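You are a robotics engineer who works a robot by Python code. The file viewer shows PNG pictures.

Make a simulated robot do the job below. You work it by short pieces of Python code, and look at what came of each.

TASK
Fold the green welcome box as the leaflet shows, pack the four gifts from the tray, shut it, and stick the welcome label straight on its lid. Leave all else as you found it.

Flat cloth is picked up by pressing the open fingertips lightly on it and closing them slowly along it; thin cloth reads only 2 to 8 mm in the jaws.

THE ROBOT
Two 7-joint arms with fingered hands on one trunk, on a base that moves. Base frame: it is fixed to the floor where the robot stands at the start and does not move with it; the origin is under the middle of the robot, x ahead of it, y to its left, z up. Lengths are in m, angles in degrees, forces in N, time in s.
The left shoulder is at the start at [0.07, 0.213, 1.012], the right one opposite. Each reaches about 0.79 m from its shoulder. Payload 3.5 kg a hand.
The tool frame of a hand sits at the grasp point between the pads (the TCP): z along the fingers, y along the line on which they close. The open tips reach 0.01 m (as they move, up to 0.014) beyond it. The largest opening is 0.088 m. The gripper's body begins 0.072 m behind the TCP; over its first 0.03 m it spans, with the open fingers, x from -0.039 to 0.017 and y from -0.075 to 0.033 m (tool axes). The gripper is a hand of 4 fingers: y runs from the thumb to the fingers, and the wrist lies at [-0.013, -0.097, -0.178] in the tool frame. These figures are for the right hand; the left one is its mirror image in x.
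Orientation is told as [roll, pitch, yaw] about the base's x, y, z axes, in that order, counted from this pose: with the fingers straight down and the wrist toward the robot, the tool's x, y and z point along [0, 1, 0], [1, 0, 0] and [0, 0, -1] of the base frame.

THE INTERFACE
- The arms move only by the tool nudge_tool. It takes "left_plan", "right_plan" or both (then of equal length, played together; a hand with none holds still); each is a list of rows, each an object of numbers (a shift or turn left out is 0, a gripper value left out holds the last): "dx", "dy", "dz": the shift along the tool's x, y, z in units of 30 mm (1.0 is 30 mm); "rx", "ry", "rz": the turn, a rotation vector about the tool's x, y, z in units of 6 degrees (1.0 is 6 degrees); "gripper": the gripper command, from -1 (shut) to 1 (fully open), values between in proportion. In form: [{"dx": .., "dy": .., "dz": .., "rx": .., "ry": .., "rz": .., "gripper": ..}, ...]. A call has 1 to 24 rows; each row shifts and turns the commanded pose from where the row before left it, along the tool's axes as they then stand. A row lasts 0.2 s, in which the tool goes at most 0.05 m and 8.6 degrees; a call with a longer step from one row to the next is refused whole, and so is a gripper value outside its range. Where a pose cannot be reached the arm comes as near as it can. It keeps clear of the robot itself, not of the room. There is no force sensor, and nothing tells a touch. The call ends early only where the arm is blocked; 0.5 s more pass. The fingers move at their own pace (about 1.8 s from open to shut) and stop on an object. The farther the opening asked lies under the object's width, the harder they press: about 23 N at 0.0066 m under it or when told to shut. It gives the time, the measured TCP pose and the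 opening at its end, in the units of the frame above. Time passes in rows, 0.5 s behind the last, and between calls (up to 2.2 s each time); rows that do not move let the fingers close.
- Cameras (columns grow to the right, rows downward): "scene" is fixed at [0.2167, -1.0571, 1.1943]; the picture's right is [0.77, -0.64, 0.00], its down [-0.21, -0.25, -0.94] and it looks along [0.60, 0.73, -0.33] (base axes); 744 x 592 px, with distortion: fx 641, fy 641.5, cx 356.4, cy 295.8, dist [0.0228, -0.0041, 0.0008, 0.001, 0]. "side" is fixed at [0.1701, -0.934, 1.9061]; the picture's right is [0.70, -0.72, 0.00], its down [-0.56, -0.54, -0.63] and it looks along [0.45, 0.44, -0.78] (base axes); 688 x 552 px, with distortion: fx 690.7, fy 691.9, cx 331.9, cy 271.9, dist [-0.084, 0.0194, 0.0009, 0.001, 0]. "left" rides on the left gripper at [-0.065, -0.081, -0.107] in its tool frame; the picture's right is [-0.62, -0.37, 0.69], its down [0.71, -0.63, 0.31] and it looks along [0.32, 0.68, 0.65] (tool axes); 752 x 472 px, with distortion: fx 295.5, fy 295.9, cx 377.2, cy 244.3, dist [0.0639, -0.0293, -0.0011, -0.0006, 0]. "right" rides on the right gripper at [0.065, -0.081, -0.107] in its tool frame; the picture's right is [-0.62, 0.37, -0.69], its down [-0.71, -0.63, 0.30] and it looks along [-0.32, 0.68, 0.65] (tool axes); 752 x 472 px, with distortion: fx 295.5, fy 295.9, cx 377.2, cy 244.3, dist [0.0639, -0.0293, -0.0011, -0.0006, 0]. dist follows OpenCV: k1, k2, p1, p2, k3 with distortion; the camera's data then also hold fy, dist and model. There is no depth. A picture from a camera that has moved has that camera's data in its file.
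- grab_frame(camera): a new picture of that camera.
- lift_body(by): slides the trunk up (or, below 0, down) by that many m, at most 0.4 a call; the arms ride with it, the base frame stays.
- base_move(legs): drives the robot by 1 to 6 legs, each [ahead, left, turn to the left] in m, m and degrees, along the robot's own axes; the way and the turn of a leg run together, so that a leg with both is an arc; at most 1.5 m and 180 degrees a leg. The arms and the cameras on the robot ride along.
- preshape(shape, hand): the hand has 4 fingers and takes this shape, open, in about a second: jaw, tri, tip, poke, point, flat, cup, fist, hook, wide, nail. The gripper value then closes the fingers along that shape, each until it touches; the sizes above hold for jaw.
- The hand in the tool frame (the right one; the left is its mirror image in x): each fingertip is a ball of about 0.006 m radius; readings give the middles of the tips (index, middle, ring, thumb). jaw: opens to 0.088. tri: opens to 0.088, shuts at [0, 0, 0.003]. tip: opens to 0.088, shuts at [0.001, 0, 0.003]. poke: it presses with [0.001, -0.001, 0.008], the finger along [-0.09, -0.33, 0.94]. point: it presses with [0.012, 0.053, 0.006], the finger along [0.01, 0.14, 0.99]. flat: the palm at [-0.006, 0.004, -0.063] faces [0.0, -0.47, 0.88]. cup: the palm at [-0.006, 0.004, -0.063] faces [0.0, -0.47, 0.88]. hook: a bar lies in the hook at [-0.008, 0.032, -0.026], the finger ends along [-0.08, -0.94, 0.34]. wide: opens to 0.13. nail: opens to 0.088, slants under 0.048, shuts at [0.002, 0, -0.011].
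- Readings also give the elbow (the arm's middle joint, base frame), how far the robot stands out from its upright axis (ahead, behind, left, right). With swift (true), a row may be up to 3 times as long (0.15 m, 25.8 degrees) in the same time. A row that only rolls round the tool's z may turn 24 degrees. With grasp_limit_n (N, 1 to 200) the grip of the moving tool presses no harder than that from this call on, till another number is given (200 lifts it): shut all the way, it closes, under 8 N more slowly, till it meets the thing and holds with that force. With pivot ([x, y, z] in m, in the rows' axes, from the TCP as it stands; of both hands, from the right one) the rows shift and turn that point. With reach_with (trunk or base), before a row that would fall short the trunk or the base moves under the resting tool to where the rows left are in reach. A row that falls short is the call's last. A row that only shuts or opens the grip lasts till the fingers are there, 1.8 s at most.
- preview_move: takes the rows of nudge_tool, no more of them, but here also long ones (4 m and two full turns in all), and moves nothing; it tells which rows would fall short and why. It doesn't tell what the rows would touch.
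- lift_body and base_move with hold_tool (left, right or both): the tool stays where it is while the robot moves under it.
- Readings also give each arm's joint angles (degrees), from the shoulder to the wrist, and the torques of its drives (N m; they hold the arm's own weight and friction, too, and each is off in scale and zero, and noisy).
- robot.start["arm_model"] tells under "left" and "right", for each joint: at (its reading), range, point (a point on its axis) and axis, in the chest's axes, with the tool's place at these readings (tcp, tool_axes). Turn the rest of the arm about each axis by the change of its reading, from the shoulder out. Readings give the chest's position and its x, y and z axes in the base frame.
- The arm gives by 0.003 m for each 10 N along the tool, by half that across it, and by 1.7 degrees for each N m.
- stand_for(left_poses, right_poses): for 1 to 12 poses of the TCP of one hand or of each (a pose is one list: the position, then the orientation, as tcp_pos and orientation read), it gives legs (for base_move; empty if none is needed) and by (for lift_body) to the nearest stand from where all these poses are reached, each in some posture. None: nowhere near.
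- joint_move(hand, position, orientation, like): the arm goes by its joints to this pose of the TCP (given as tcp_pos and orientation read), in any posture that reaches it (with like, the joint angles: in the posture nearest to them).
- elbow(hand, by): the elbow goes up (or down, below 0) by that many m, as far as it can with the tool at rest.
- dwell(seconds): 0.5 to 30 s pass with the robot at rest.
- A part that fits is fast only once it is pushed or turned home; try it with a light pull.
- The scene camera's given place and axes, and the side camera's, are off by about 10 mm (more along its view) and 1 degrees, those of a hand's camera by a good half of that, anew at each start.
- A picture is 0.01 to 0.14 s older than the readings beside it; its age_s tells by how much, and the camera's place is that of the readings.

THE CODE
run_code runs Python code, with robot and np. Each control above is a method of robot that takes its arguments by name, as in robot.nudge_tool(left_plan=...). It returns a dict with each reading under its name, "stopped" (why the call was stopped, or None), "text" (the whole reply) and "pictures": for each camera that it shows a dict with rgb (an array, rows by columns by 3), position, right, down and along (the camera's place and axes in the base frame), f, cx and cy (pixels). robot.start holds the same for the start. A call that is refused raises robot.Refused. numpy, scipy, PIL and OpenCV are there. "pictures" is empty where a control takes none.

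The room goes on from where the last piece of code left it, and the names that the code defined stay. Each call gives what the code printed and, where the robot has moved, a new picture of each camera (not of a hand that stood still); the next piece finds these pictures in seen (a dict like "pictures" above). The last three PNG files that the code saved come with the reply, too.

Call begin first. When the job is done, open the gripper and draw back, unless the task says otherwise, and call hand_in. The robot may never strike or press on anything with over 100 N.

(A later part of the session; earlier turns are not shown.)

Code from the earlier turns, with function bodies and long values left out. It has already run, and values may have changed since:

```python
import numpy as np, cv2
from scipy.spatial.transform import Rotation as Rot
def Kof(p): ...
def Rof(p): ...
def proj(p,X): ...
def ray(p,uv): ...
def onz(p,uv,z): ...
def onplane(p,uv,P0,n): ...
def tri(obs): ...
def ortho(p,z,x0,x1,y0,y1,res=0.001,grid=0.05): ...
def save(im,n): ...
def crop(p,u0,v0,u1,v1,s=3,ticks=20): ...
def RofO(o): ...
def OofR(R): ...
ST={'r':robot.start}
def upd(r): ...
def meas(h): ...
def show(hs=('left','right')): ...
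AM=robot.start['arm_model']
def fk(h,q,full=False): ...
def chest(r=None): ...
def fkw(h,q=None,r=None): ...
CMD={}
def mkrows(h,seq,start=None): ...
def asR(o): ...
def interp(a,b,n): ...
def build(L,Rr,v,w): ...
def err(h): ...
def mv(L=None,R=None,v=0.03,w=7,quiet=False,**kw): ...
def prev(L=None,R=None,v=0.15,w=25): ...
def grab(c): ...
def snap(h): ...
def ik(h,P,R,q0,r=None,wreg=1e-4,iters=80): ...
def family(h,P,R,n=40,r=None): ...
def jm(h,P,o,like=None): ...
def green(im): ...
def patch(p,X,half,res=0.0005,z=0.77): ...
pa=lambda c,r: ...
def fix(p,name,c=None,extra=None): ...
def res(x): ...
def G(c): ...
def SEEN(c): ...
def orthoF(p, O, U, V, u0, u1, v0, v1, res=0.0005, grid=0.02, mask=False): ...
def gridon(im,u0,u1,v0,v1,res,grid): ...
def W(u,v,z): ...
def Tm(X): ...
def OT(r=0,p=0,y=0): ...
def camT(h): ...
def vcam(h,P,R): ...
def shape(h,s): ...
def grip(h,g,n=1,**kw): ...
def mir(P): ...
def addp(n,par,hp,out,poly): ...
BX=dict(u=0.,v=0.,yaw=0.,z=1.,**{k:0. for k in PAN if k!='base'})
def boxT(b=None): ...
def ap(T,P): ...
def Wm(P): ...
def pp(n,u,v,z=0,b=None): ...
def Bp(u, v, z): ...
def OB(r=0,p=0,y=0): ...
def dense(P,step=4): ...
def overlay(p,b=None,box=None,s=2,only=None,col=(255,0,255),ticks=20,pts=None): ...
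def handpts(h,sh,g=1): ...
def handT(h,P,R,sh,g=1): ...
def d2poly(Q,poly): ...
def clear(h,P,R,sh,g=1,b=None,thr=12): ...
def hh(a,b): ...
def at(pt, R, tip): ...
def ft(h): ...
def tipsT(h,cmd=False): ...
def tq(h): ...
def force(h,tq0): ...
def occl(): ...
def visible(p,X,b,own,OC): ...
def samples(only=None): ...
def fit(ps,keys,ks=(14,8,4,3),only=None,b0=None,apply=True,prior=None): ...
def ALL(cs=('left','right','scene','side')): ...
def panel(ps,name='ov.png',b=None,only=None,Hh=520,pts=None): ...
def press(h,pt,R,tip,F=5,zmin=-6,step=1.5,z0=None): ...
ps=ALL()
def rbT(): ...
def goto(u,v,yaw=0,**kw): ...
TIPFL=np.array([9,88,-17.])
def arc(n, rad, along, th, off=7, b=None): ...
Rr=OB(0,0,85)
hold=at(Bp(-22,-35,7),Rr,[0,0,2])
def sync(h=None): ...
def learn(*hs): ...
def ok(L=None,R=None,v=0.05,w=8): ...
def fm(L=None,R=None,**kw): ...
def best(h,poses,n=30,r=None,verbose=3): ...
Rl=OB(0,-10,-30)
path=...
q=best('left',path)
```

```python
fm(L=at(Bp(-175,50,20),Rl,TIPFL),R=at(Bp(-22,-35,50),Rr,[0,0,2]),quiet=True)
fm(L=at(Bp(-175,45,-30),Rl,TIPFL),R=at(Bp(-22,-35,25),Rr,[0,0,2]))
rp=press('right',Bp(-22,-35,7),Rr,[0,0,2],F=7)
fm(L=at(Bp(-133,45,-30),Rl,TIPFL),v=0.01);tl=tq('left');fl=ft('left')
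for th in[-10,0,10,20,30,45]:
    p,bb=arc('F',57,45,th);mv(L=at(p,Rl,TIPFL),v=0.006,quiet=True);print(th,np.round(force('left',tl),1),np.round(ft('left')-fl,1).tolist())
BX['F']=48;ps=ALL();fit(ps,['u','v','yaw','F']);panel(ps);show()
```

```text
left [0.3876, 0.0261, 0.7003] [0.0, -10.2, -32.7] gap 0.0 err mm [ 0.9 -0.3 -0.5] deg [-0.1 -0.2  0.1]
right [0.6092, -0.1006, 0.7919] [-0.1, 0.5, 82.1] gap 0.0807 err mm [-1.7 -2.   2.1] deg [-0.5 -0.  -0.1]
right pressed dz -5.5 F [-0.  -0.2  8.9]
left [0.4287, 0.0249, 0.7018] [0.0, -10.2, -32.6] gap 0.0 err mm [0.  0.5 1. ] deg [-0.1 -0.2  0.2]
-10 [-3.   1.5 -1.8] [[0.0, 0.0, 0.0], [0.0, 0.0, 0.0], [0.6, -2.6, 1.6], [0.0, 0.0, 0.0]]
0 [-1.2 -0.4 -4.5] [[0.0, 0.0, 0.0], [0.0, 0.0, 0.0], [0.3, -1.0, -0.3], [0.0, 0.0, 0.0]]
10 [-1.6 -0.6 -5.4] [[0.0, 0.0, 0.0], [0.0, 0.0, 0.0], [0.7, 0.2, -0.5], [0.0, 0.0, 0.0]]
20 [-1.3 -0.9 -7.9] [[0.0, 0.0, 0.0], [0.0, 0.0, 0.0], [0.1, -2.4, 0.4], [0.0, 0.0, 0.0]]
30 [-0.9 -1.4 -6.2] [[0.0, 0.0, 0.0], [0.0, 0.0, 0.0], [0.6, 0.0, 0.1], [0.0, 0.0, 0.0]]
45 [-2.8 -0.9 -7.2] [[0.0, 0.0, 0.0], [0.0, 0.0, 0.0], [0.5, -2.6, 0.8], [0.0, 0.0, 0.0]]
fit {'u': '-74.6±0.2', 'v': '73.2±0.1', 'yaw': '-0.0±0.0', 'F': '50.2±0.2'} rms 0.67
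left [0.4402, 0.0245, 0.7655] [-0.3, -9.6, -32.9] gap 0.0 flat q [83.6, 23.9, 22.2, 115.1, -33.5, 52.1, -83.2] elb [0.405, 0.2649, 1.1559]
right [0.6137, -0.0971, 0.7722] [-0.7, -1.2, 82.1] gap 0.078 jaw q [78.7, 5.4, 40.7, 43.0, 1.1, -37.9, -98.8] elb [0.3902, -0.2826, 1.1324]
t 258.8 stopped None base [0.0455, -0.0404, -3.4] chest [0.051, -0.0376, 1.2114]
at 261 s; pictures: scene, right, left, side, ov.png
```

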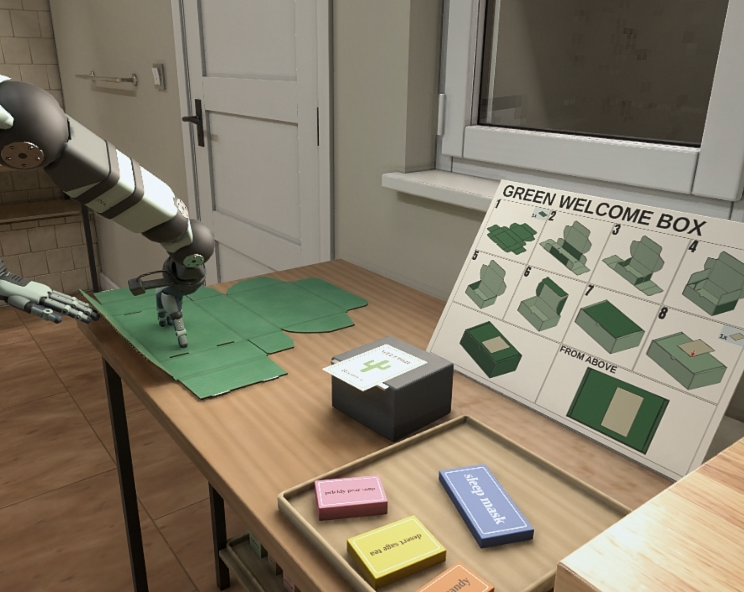

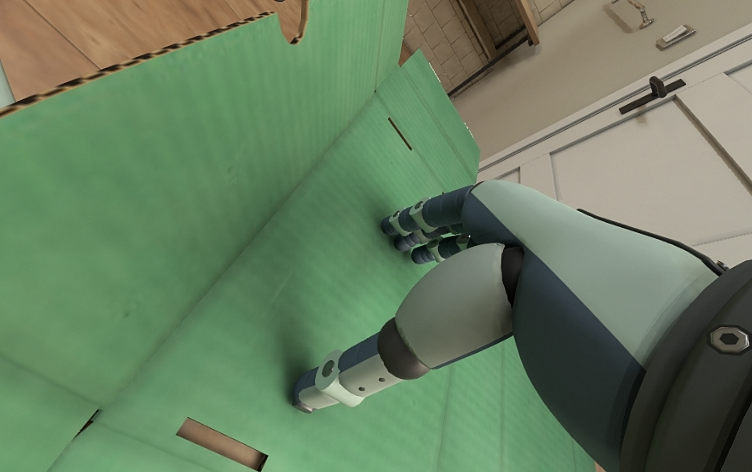

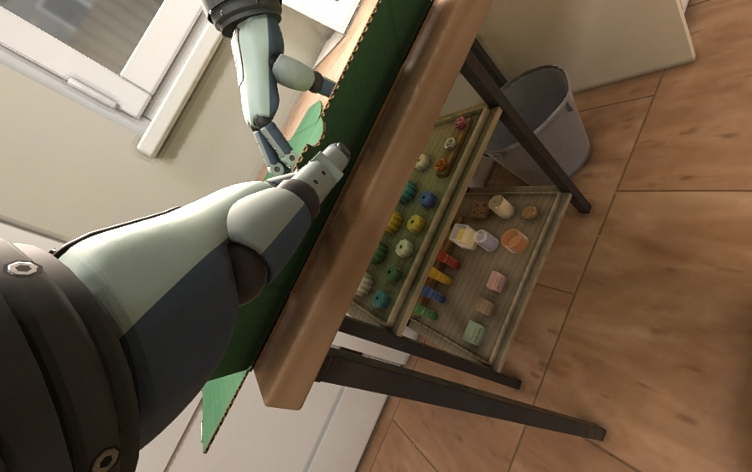

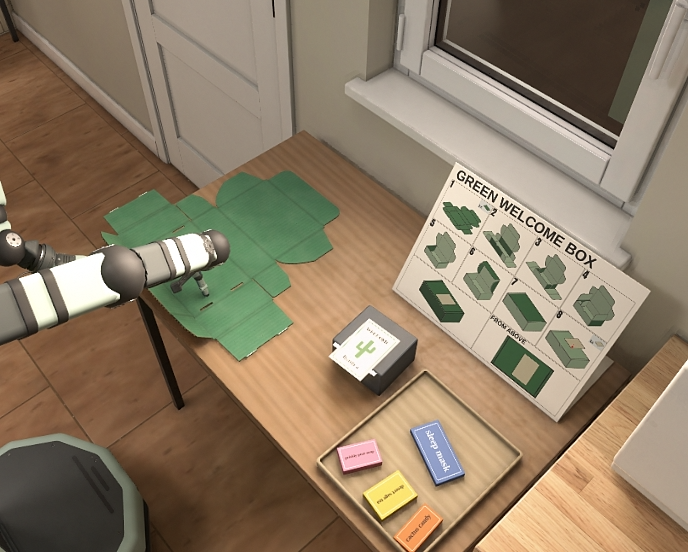

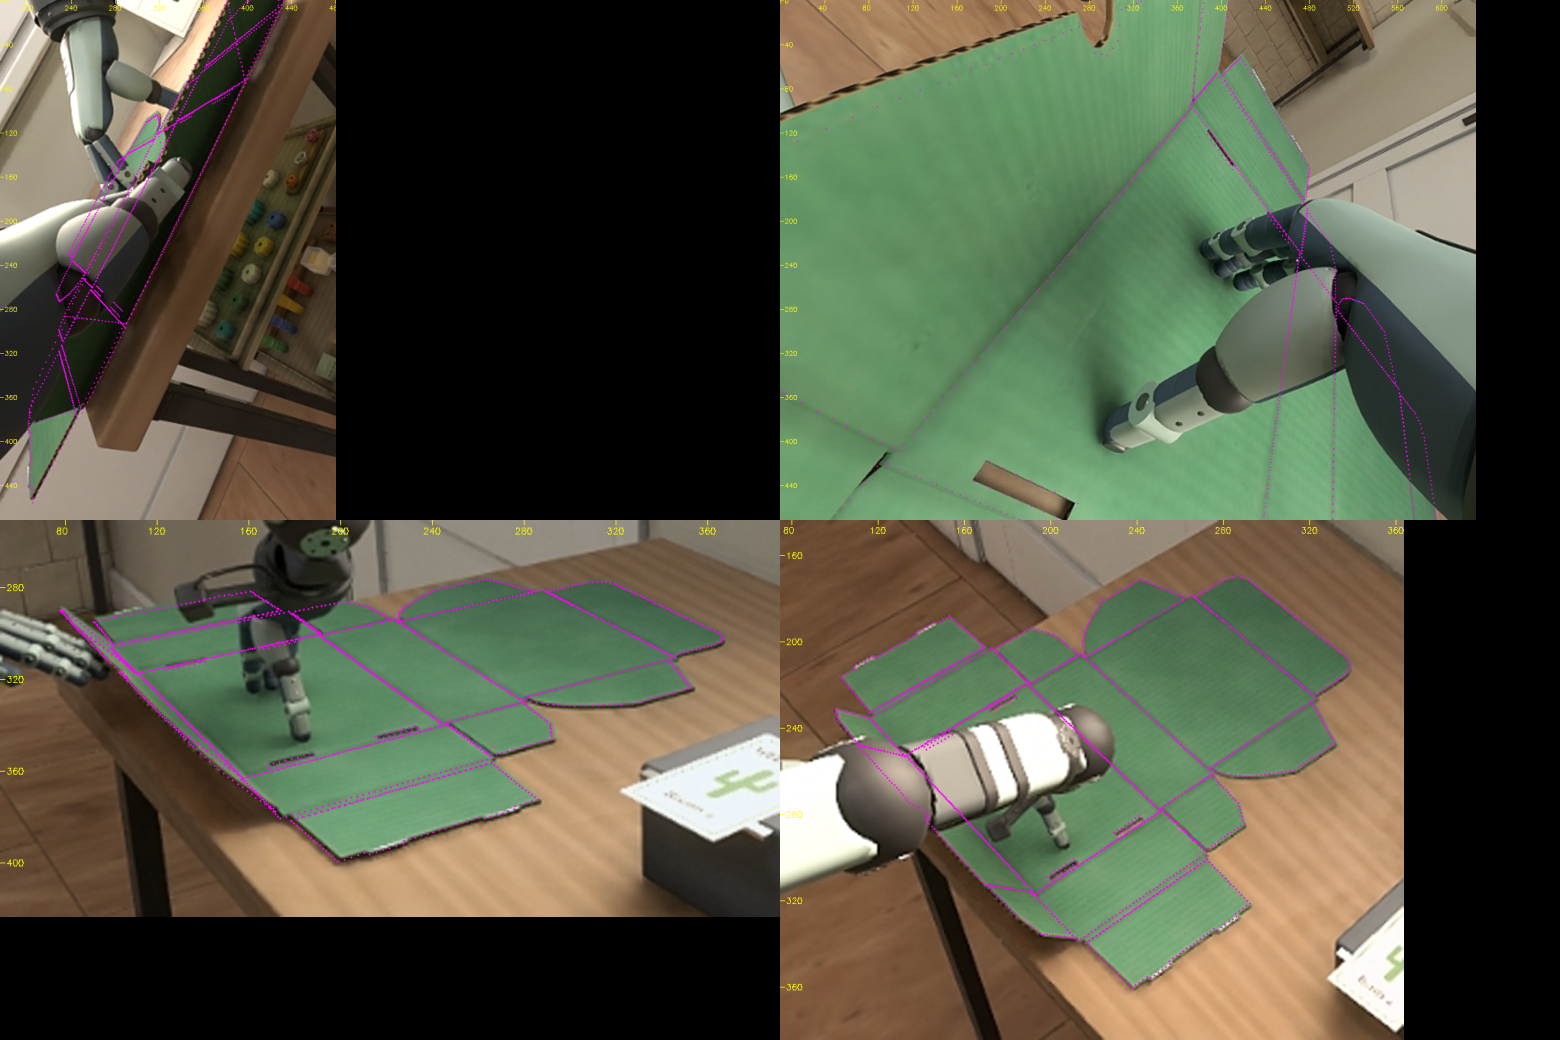

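```python
def sweep(h,n,rad,along,ths,R,tip,off=7,v=0.008):
    k={'left':'L','right':'R'}[h]
    return mv(**{k:[at(arc(n,rad,along,th,off)[0],R,tip) for th in ths]},v=v,quiet=True)
sweep('left','F',55,45,[55,65,75,85,90],Rl,TIPFL)
BX['F']=92;ps=ALL();fit(ps,['u','v','yaw','F'])
sweep('left','F',55,45,[80,70,60,50,40,30],Rl,TIPFL)
BX['F']=65;ps=ALL();fit(ps,['F'],ks=(40,25,14,8,4,3),only=['F','eFL','eFR']);panel(ps)
```

```text
fit {'u': '-71.6±0.1', 'v': '73.5±0.2', 'yaw': '-1.9±0.0', 'F': '91.4±0.1'} rms 0.5
fit {'F': '64.5±0.0'} rms 1.05
at 272 s; pictures: scene, left, side, ov.png
```

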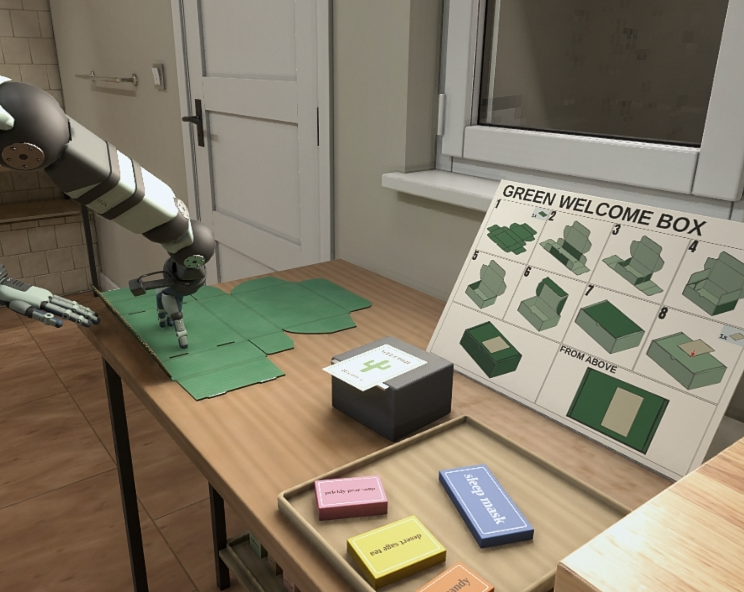

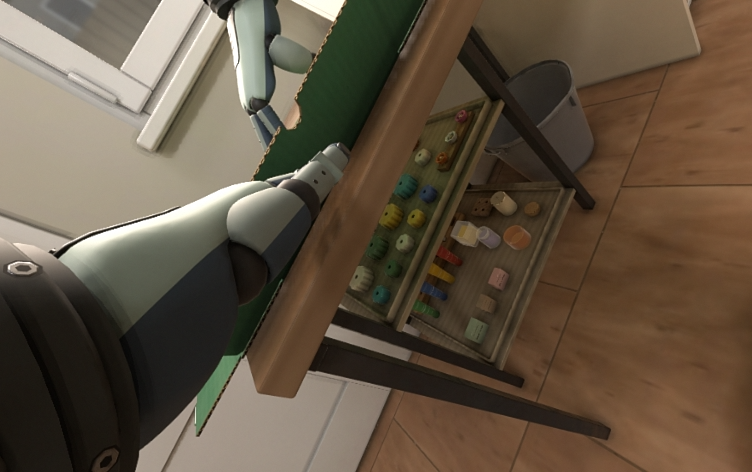

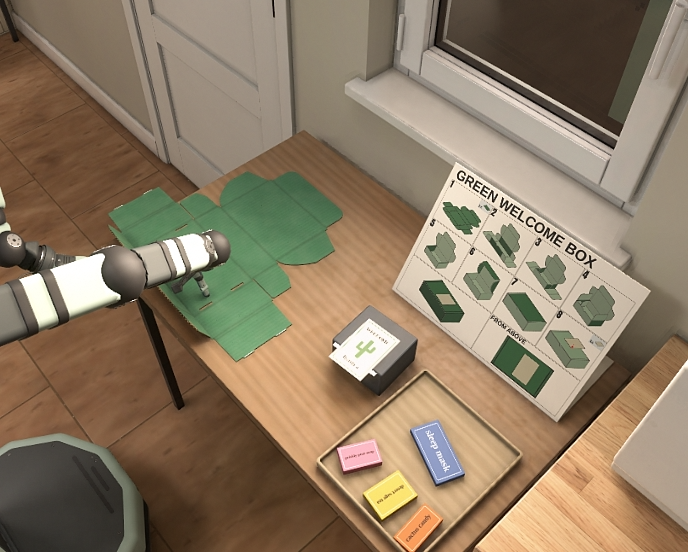

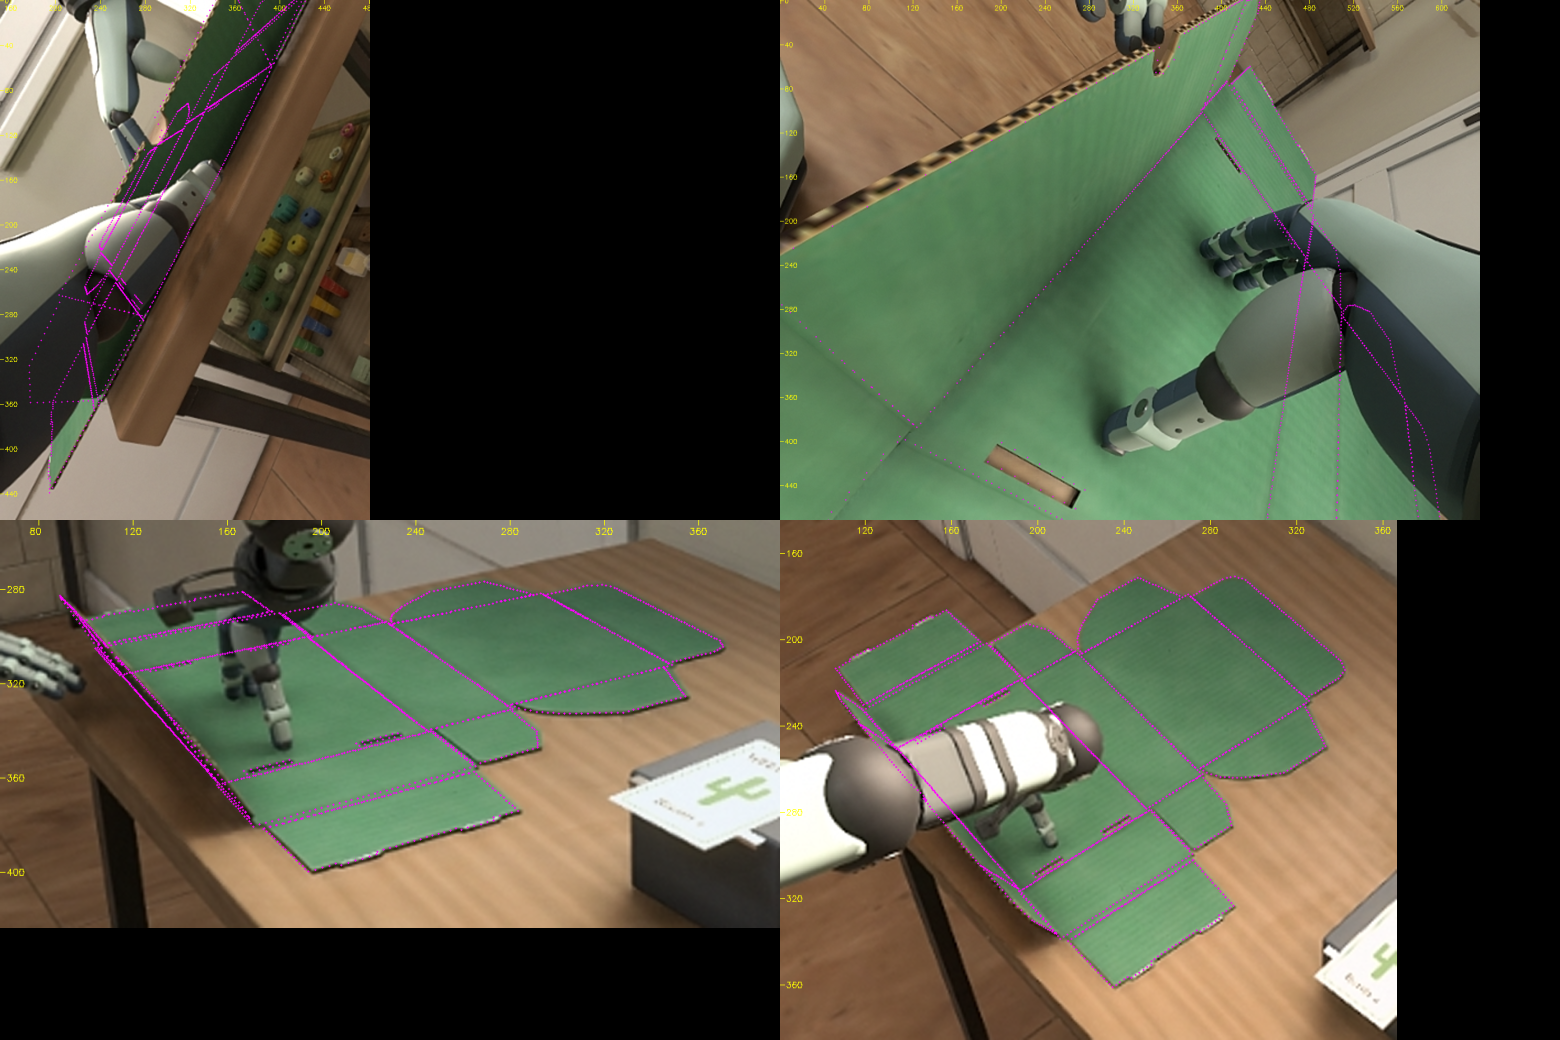

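```python
mv(R=at(rp+[0,0,22],Rr,[0,0,2]),v=0.01,quiet=True)
Rr=OB(0,-2,85)
fm(R=at(Bp(-10,15,25),Rr,[0,0,2]))
rp=press('right',Bp(-10,15,7),Rr,[0,0,2],F=9,zmin=-7.5)
ps=ALL();fit(ps,['u','v','yaw','F'])
Rl=OB(0,-10,-25)
sweep('left','F',55,40,[45,55,65,75,85,95,105,112,117],Rl,TIPFL)
BX['F']=117;ps=ALL();fit(ps,['u','v','yaw','F']);panel(ps,'a.png')
sweep('left','F',55,40,[110,100,90,80,70,60],Rl,TIPFL)
BX['F']=87;ps=ALL();fit(ps,['u','v','yaw','F'],ks=(25,14,8,4,3));panel(ps)
```

```text
right [0.6328, -0.0451, 0.7891] [-0.2, -2.1, 80.1] gap 0.0805 err mm [ 1.7 -0.4 -0.7] deg [ 0.1 -0.2  0.3]
right pressed dz -5.5 F [-1.2 -3.6  9.7]
fit {'u': '-68.3±0.2', 'v': '73.1±0.2', 'yaw': '-1.9±0.0', 'F': '61.4±0.2'} rms 0.62
fit {'u': '-68.3±0.1', 'v': '73.5±0.2', 'yaw': '-3.3±0.1', 'F': '117.4±0.2'} rms 0.56
fit {'u': '-67.3±0.1', 'v': '73.2±0.2', 'yaw': '-3.1±0.0', 'F': '85.4±0.1'} rms 0.55
at 299 s; pictures: scene, right, left, side, a.png, ov.png
```

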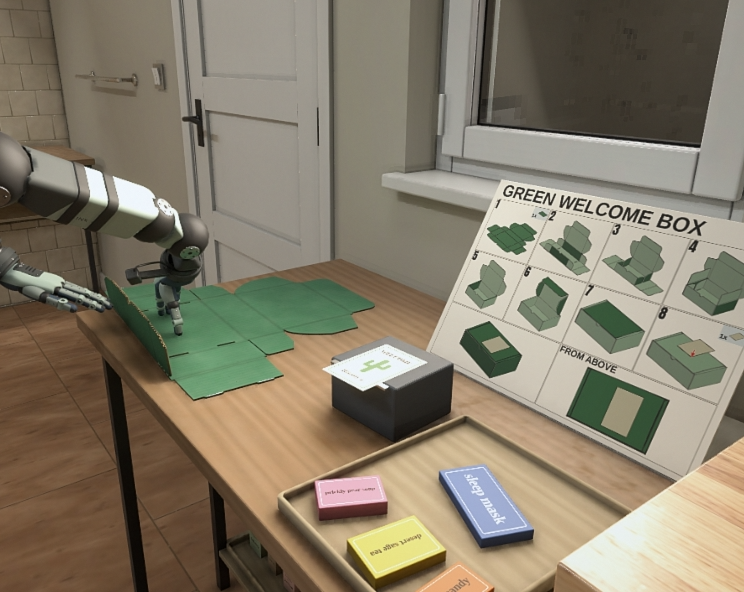

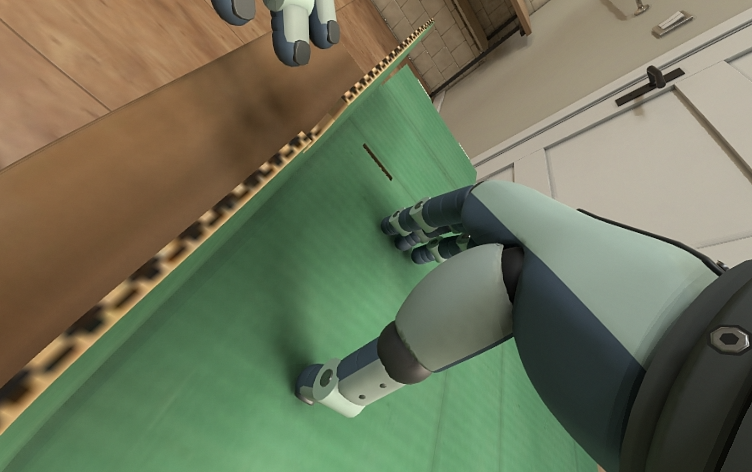

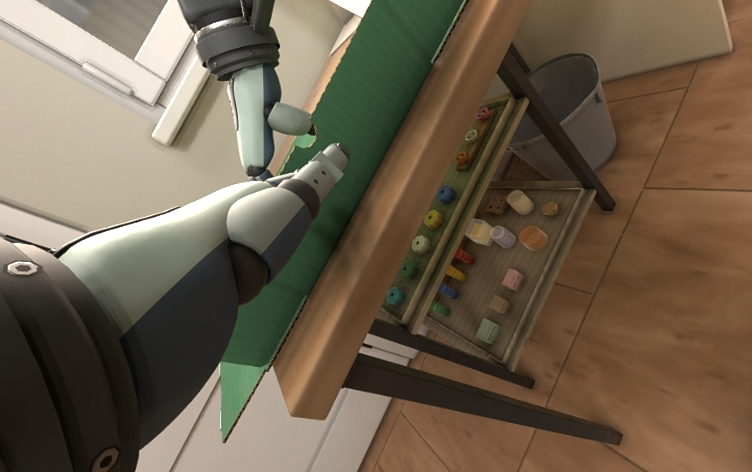

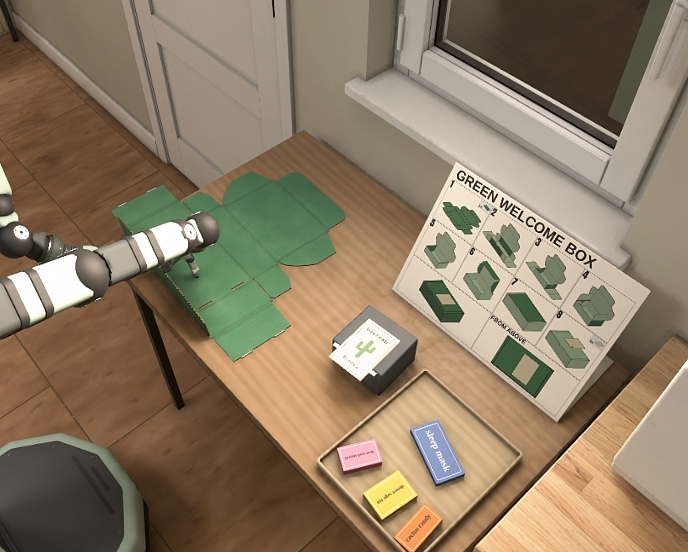

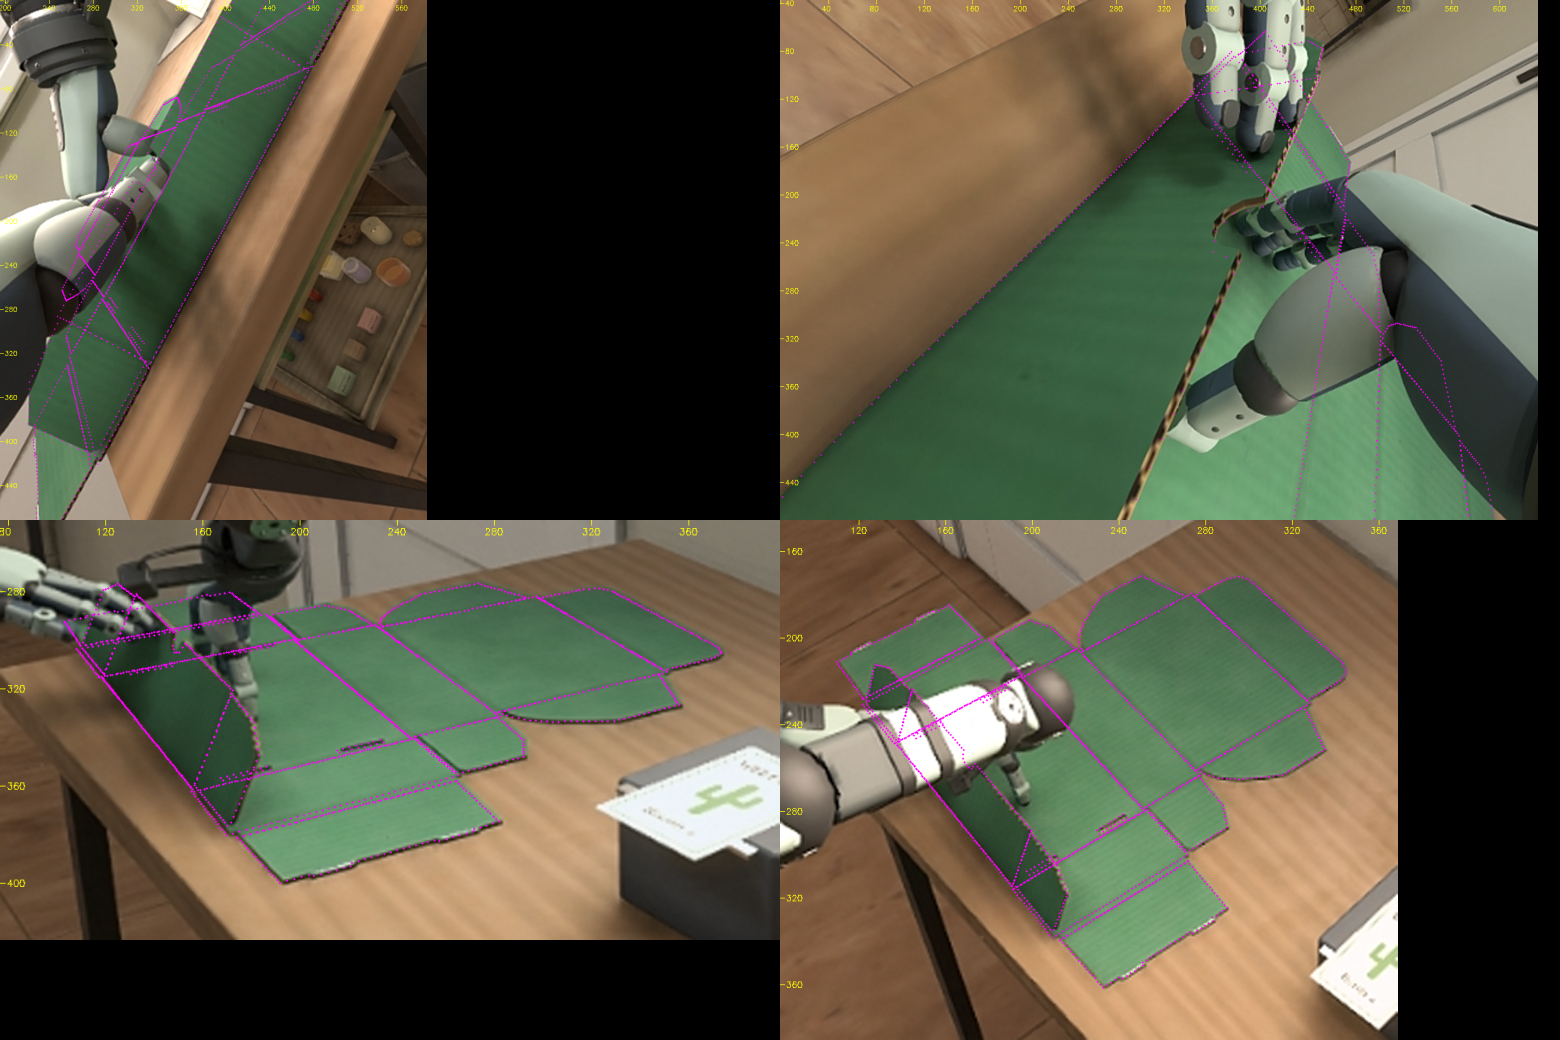

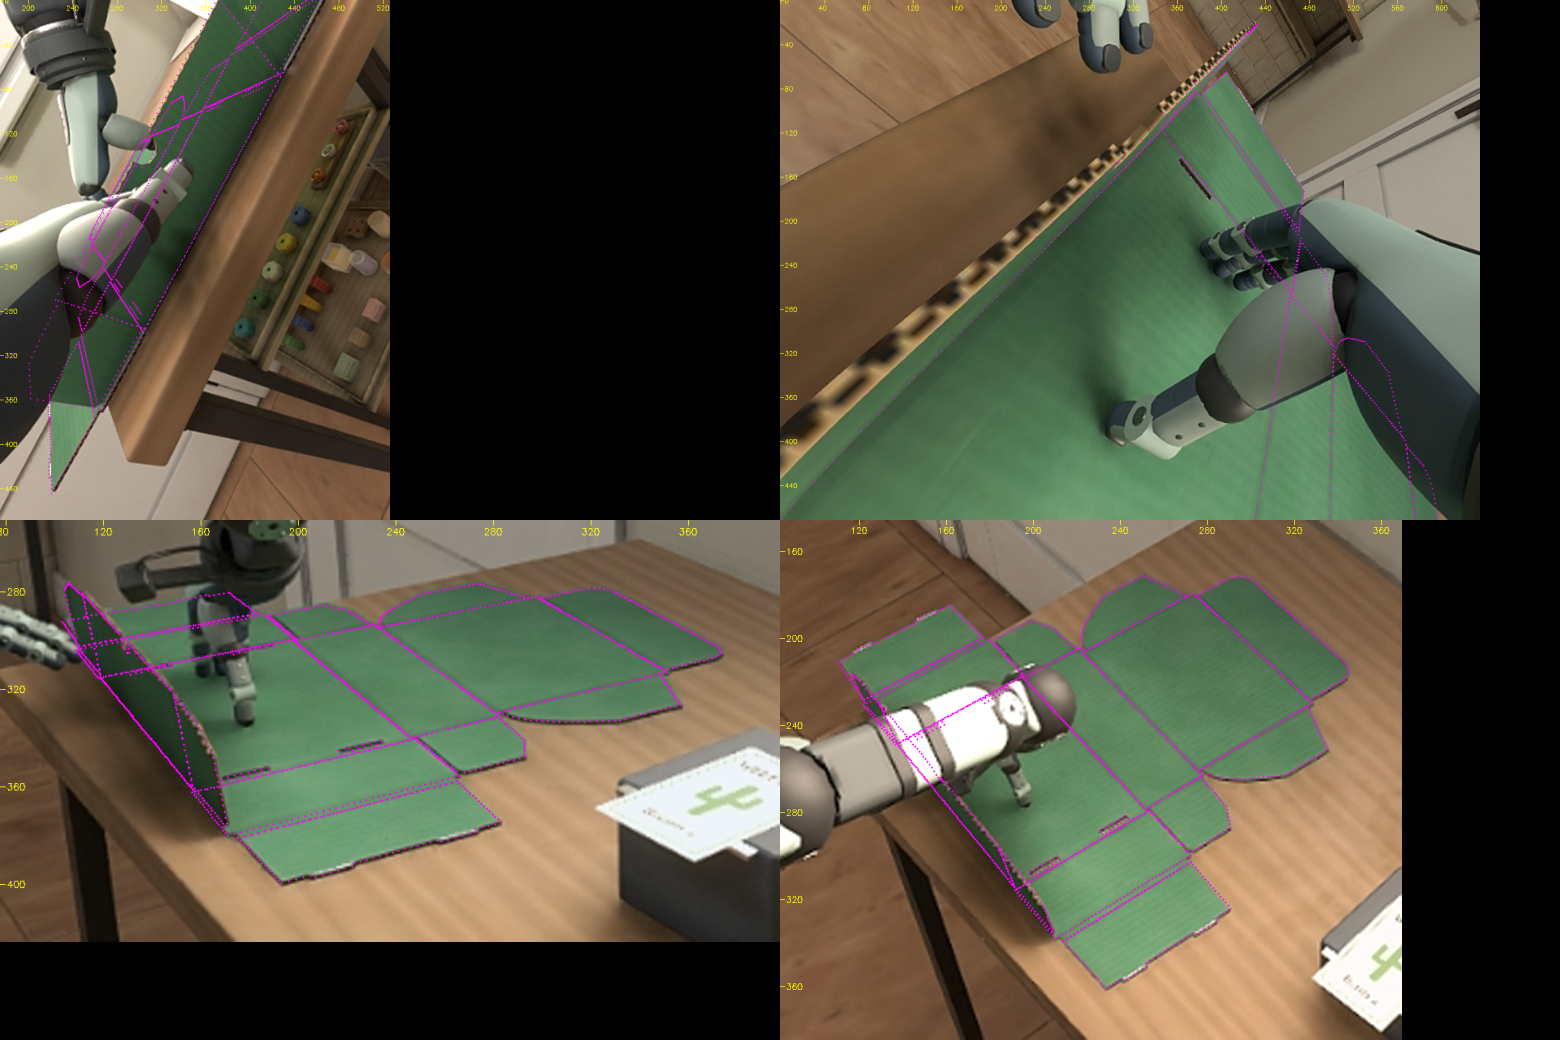

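```python
mv(R=at(rp+[0,0,30],Rr,[0,0,2]),v=0.01,quiet=True)
fm(L=at(Bp(-150,200,110),Rl,TIPFL),R=at(Bp(-10,0,110),Rr,[0,0,2]))
ps=ALL();fit(ps,['u','v','yaw','F'])
Rg=OB(0,BX['F']-90,0);gp=pp('F',-74.5-42,-35)
fm(R=at(gp+[0,0,60],Rg,[0,-1,2]));grip('right',-0.3)
ps=ALL();fit(ps,['u','v','yaw','F']);gp=pp('F',-74.5-42,-35)
fm(R=at(gp,Rg,[0,-1,2]),v=0.015)
grip('right',-1,grasp_limit_n=10);print(ST['r']['right_finger_gap'],ft('right'))
ps=ALL();fit(ps,['u','v','yaw','F']);panel(ps)
```

```text
left [0.4413, 0.1892, 0.844] [-0.2, -9.7, -30.0] gap 0.0 err mm [0.9 0.4 3.2] deg [-0.   0.4  0.1]
right [0.6328, -0.0602, 0.8777] [-0.1, -2.1, 80.1] gap 0.0797 err mm [-1.3 -0.2  2.9] deg [ 0.1 -0.1  0.3]
fit {'u': '-67.1±0.1', 'v': '72.5±0.2', 'yaw': '-3.2±0.0', 'F': '85.3±0.1'} rms 0.53
right [0.5634, -0.0875, 0.8671] [-0.1, -4.7, -6.6] gap 0.0797 err mm [-0.2  0.3 -0.6] deg [-0.1  0.  -0.1]
fit {'u': '-66.9±0.1', 'v': '73.3±0.2', 'yaw': '-3.3±0.0', 'F': '85.9±0.1'} rms 0.56
right [0.5642, -0.0877, 0.8069] [-0.1, -4.7, -6.6] gap 0.03 err mm [-0.1 -0.8 -0.9] deg [-0.1  0.  -0.1]
0.0 [[  5.3   2.4   3.6]
 [ -8.9   3.7   4. ]
 [-22.9   4.6   0.9]
 [ -0.8  -7.7   3.4]]
fit {'u': '-64.0±0.1', 'v': '72.4±0.2', 'yaw': '-3.2±0.0', 'F': '84.4±0.2'} rms 0.58
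at 317 s; pictures: scene, right, left, side, ov.png
```

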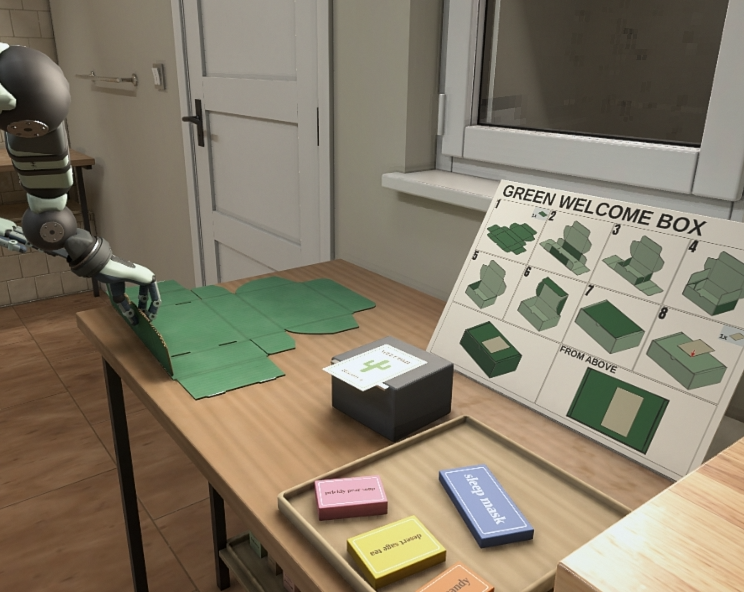

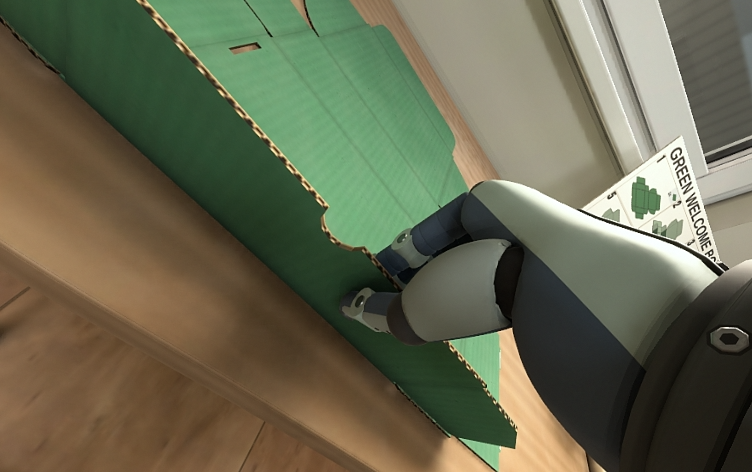

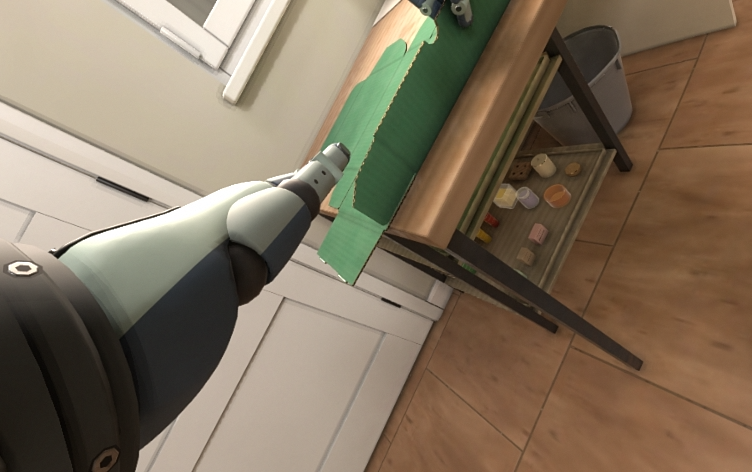

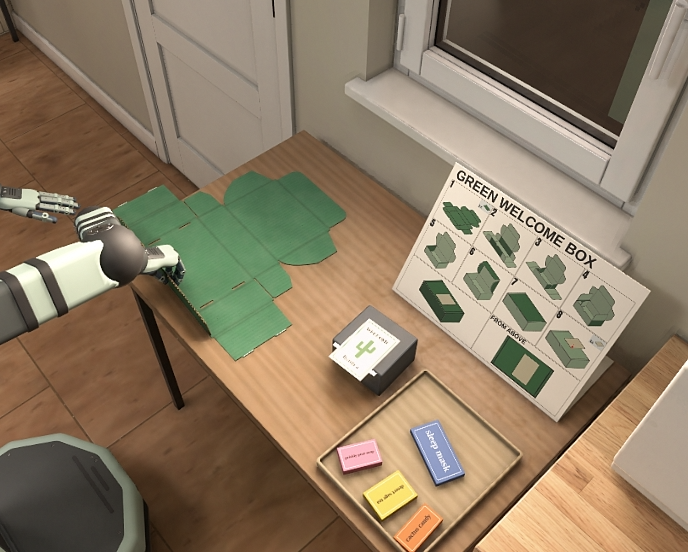

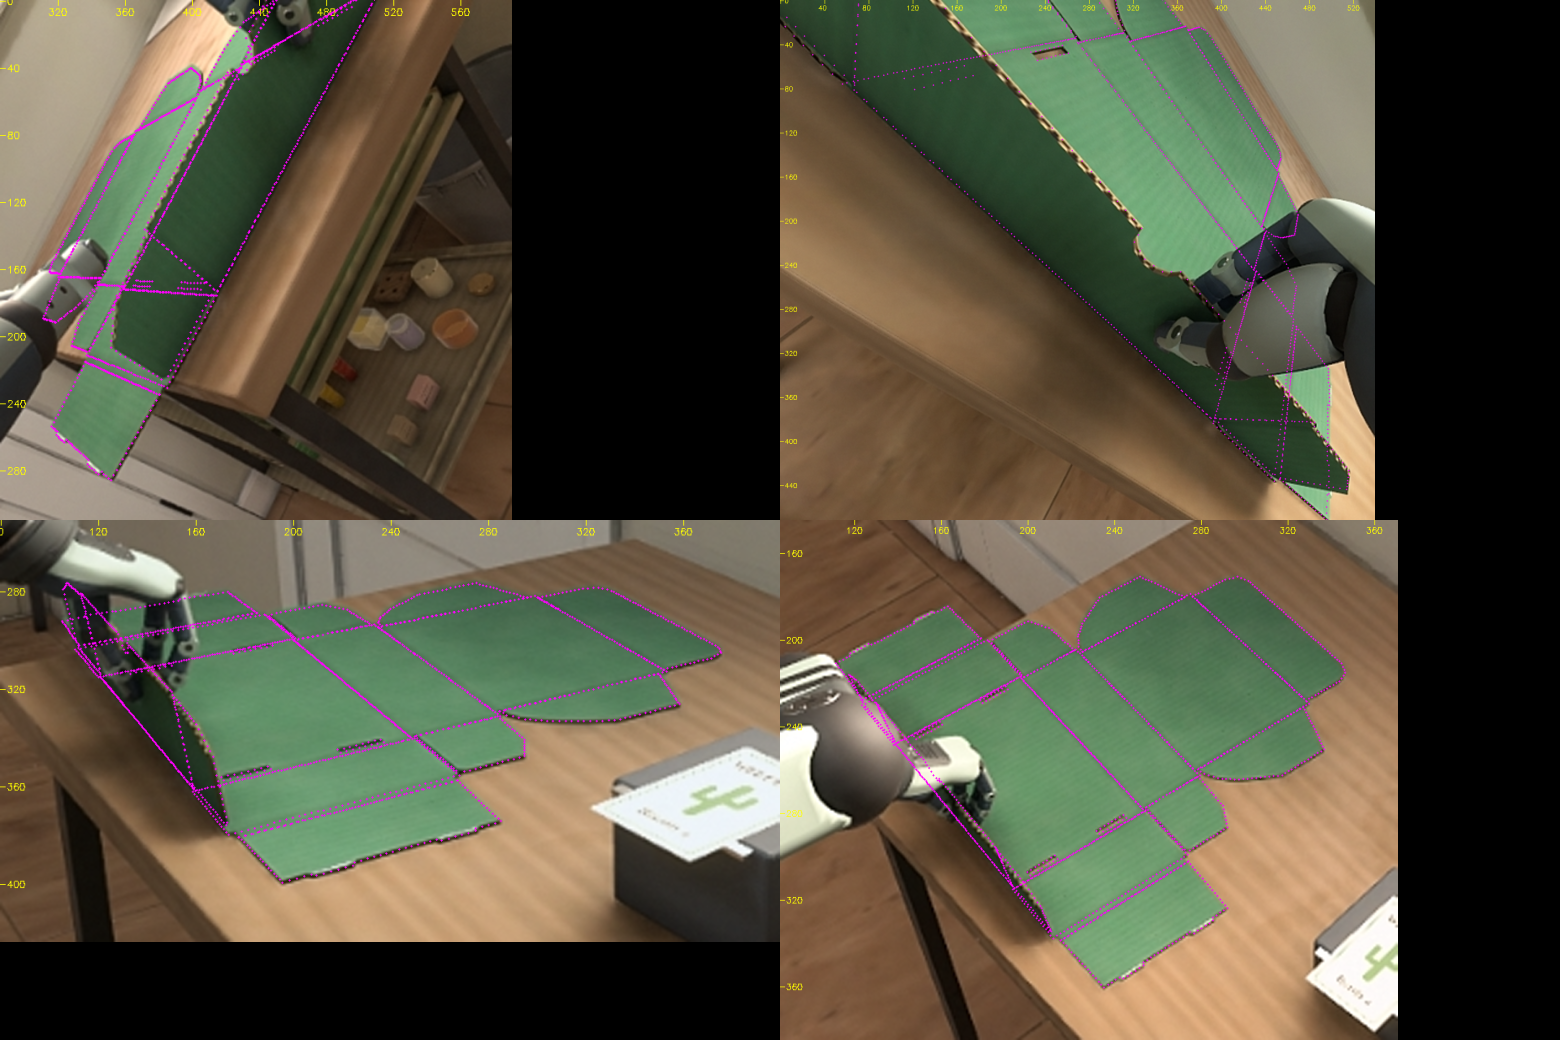

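```python
def carry(h,u,v,yaw,dz=0,vv=0.008,w=2.0):
    # move the held box to a new planar pose
    P,R=CMD[h];c0=W(BX['u'],BX['v'],0);c1=W(u,v,dz);dy=yaw-BX['yaw'];n=max(2,int(abs(dy)/5));wp=[]
    for s in np.arange(1,n+1)/n:
        Q=Rot.from_euler('z',dy*s,degrees=True).as_matrix();wp.append((c0+(c1-c0)*s+Q@(P-c0),Q@R))
    k={'left':'L','right':'R'}[h]
    if not ok(**{k:wp}): raise RuntimeError('reach')
    mv(**{k:wp},v=vv,w=w);BX.update(u=u,v=v,yaw=yaw)
carry('right',-66,80,8)
ps=ALL();fit(ps,['u','v','yaw','F'],ks=(25,14,8,4,3))
carry('right',-68,85,20)
ps=ALL();fit(ps,['u','v','yaw','F'],ks=(25,14,8,4,3));panel(ps)
```

```text
right [0.5703, -0.0958, 0.8065] [-0.3, -4.9, 4.5] gap 0.0 err mm [ 1.2 -0.9 -1.2] deg [-0.3 -0.2 -0.2]
fit {'u': '-55.6±0.1', 'v': '64.3±0.2', 'yaw': '-3.8±0.0', 'F': '83.1±0.2'} rms 0.61
right [0.5746, -0.1064, 0.8077] [-0.3, -4.6, 28.5] gap 0.0 err mm [-0.5 -0.1  0. ] deg [-0.3 -0.1 -0.1]
fit {'u': '-52.8±0.1', 'v': '64.6±0.2', 'yaw': '2.5±0.0', 'F': '83.2±0.2'} rms 0.54
at 322 s; pictures: scene, right, side, ov.png
```

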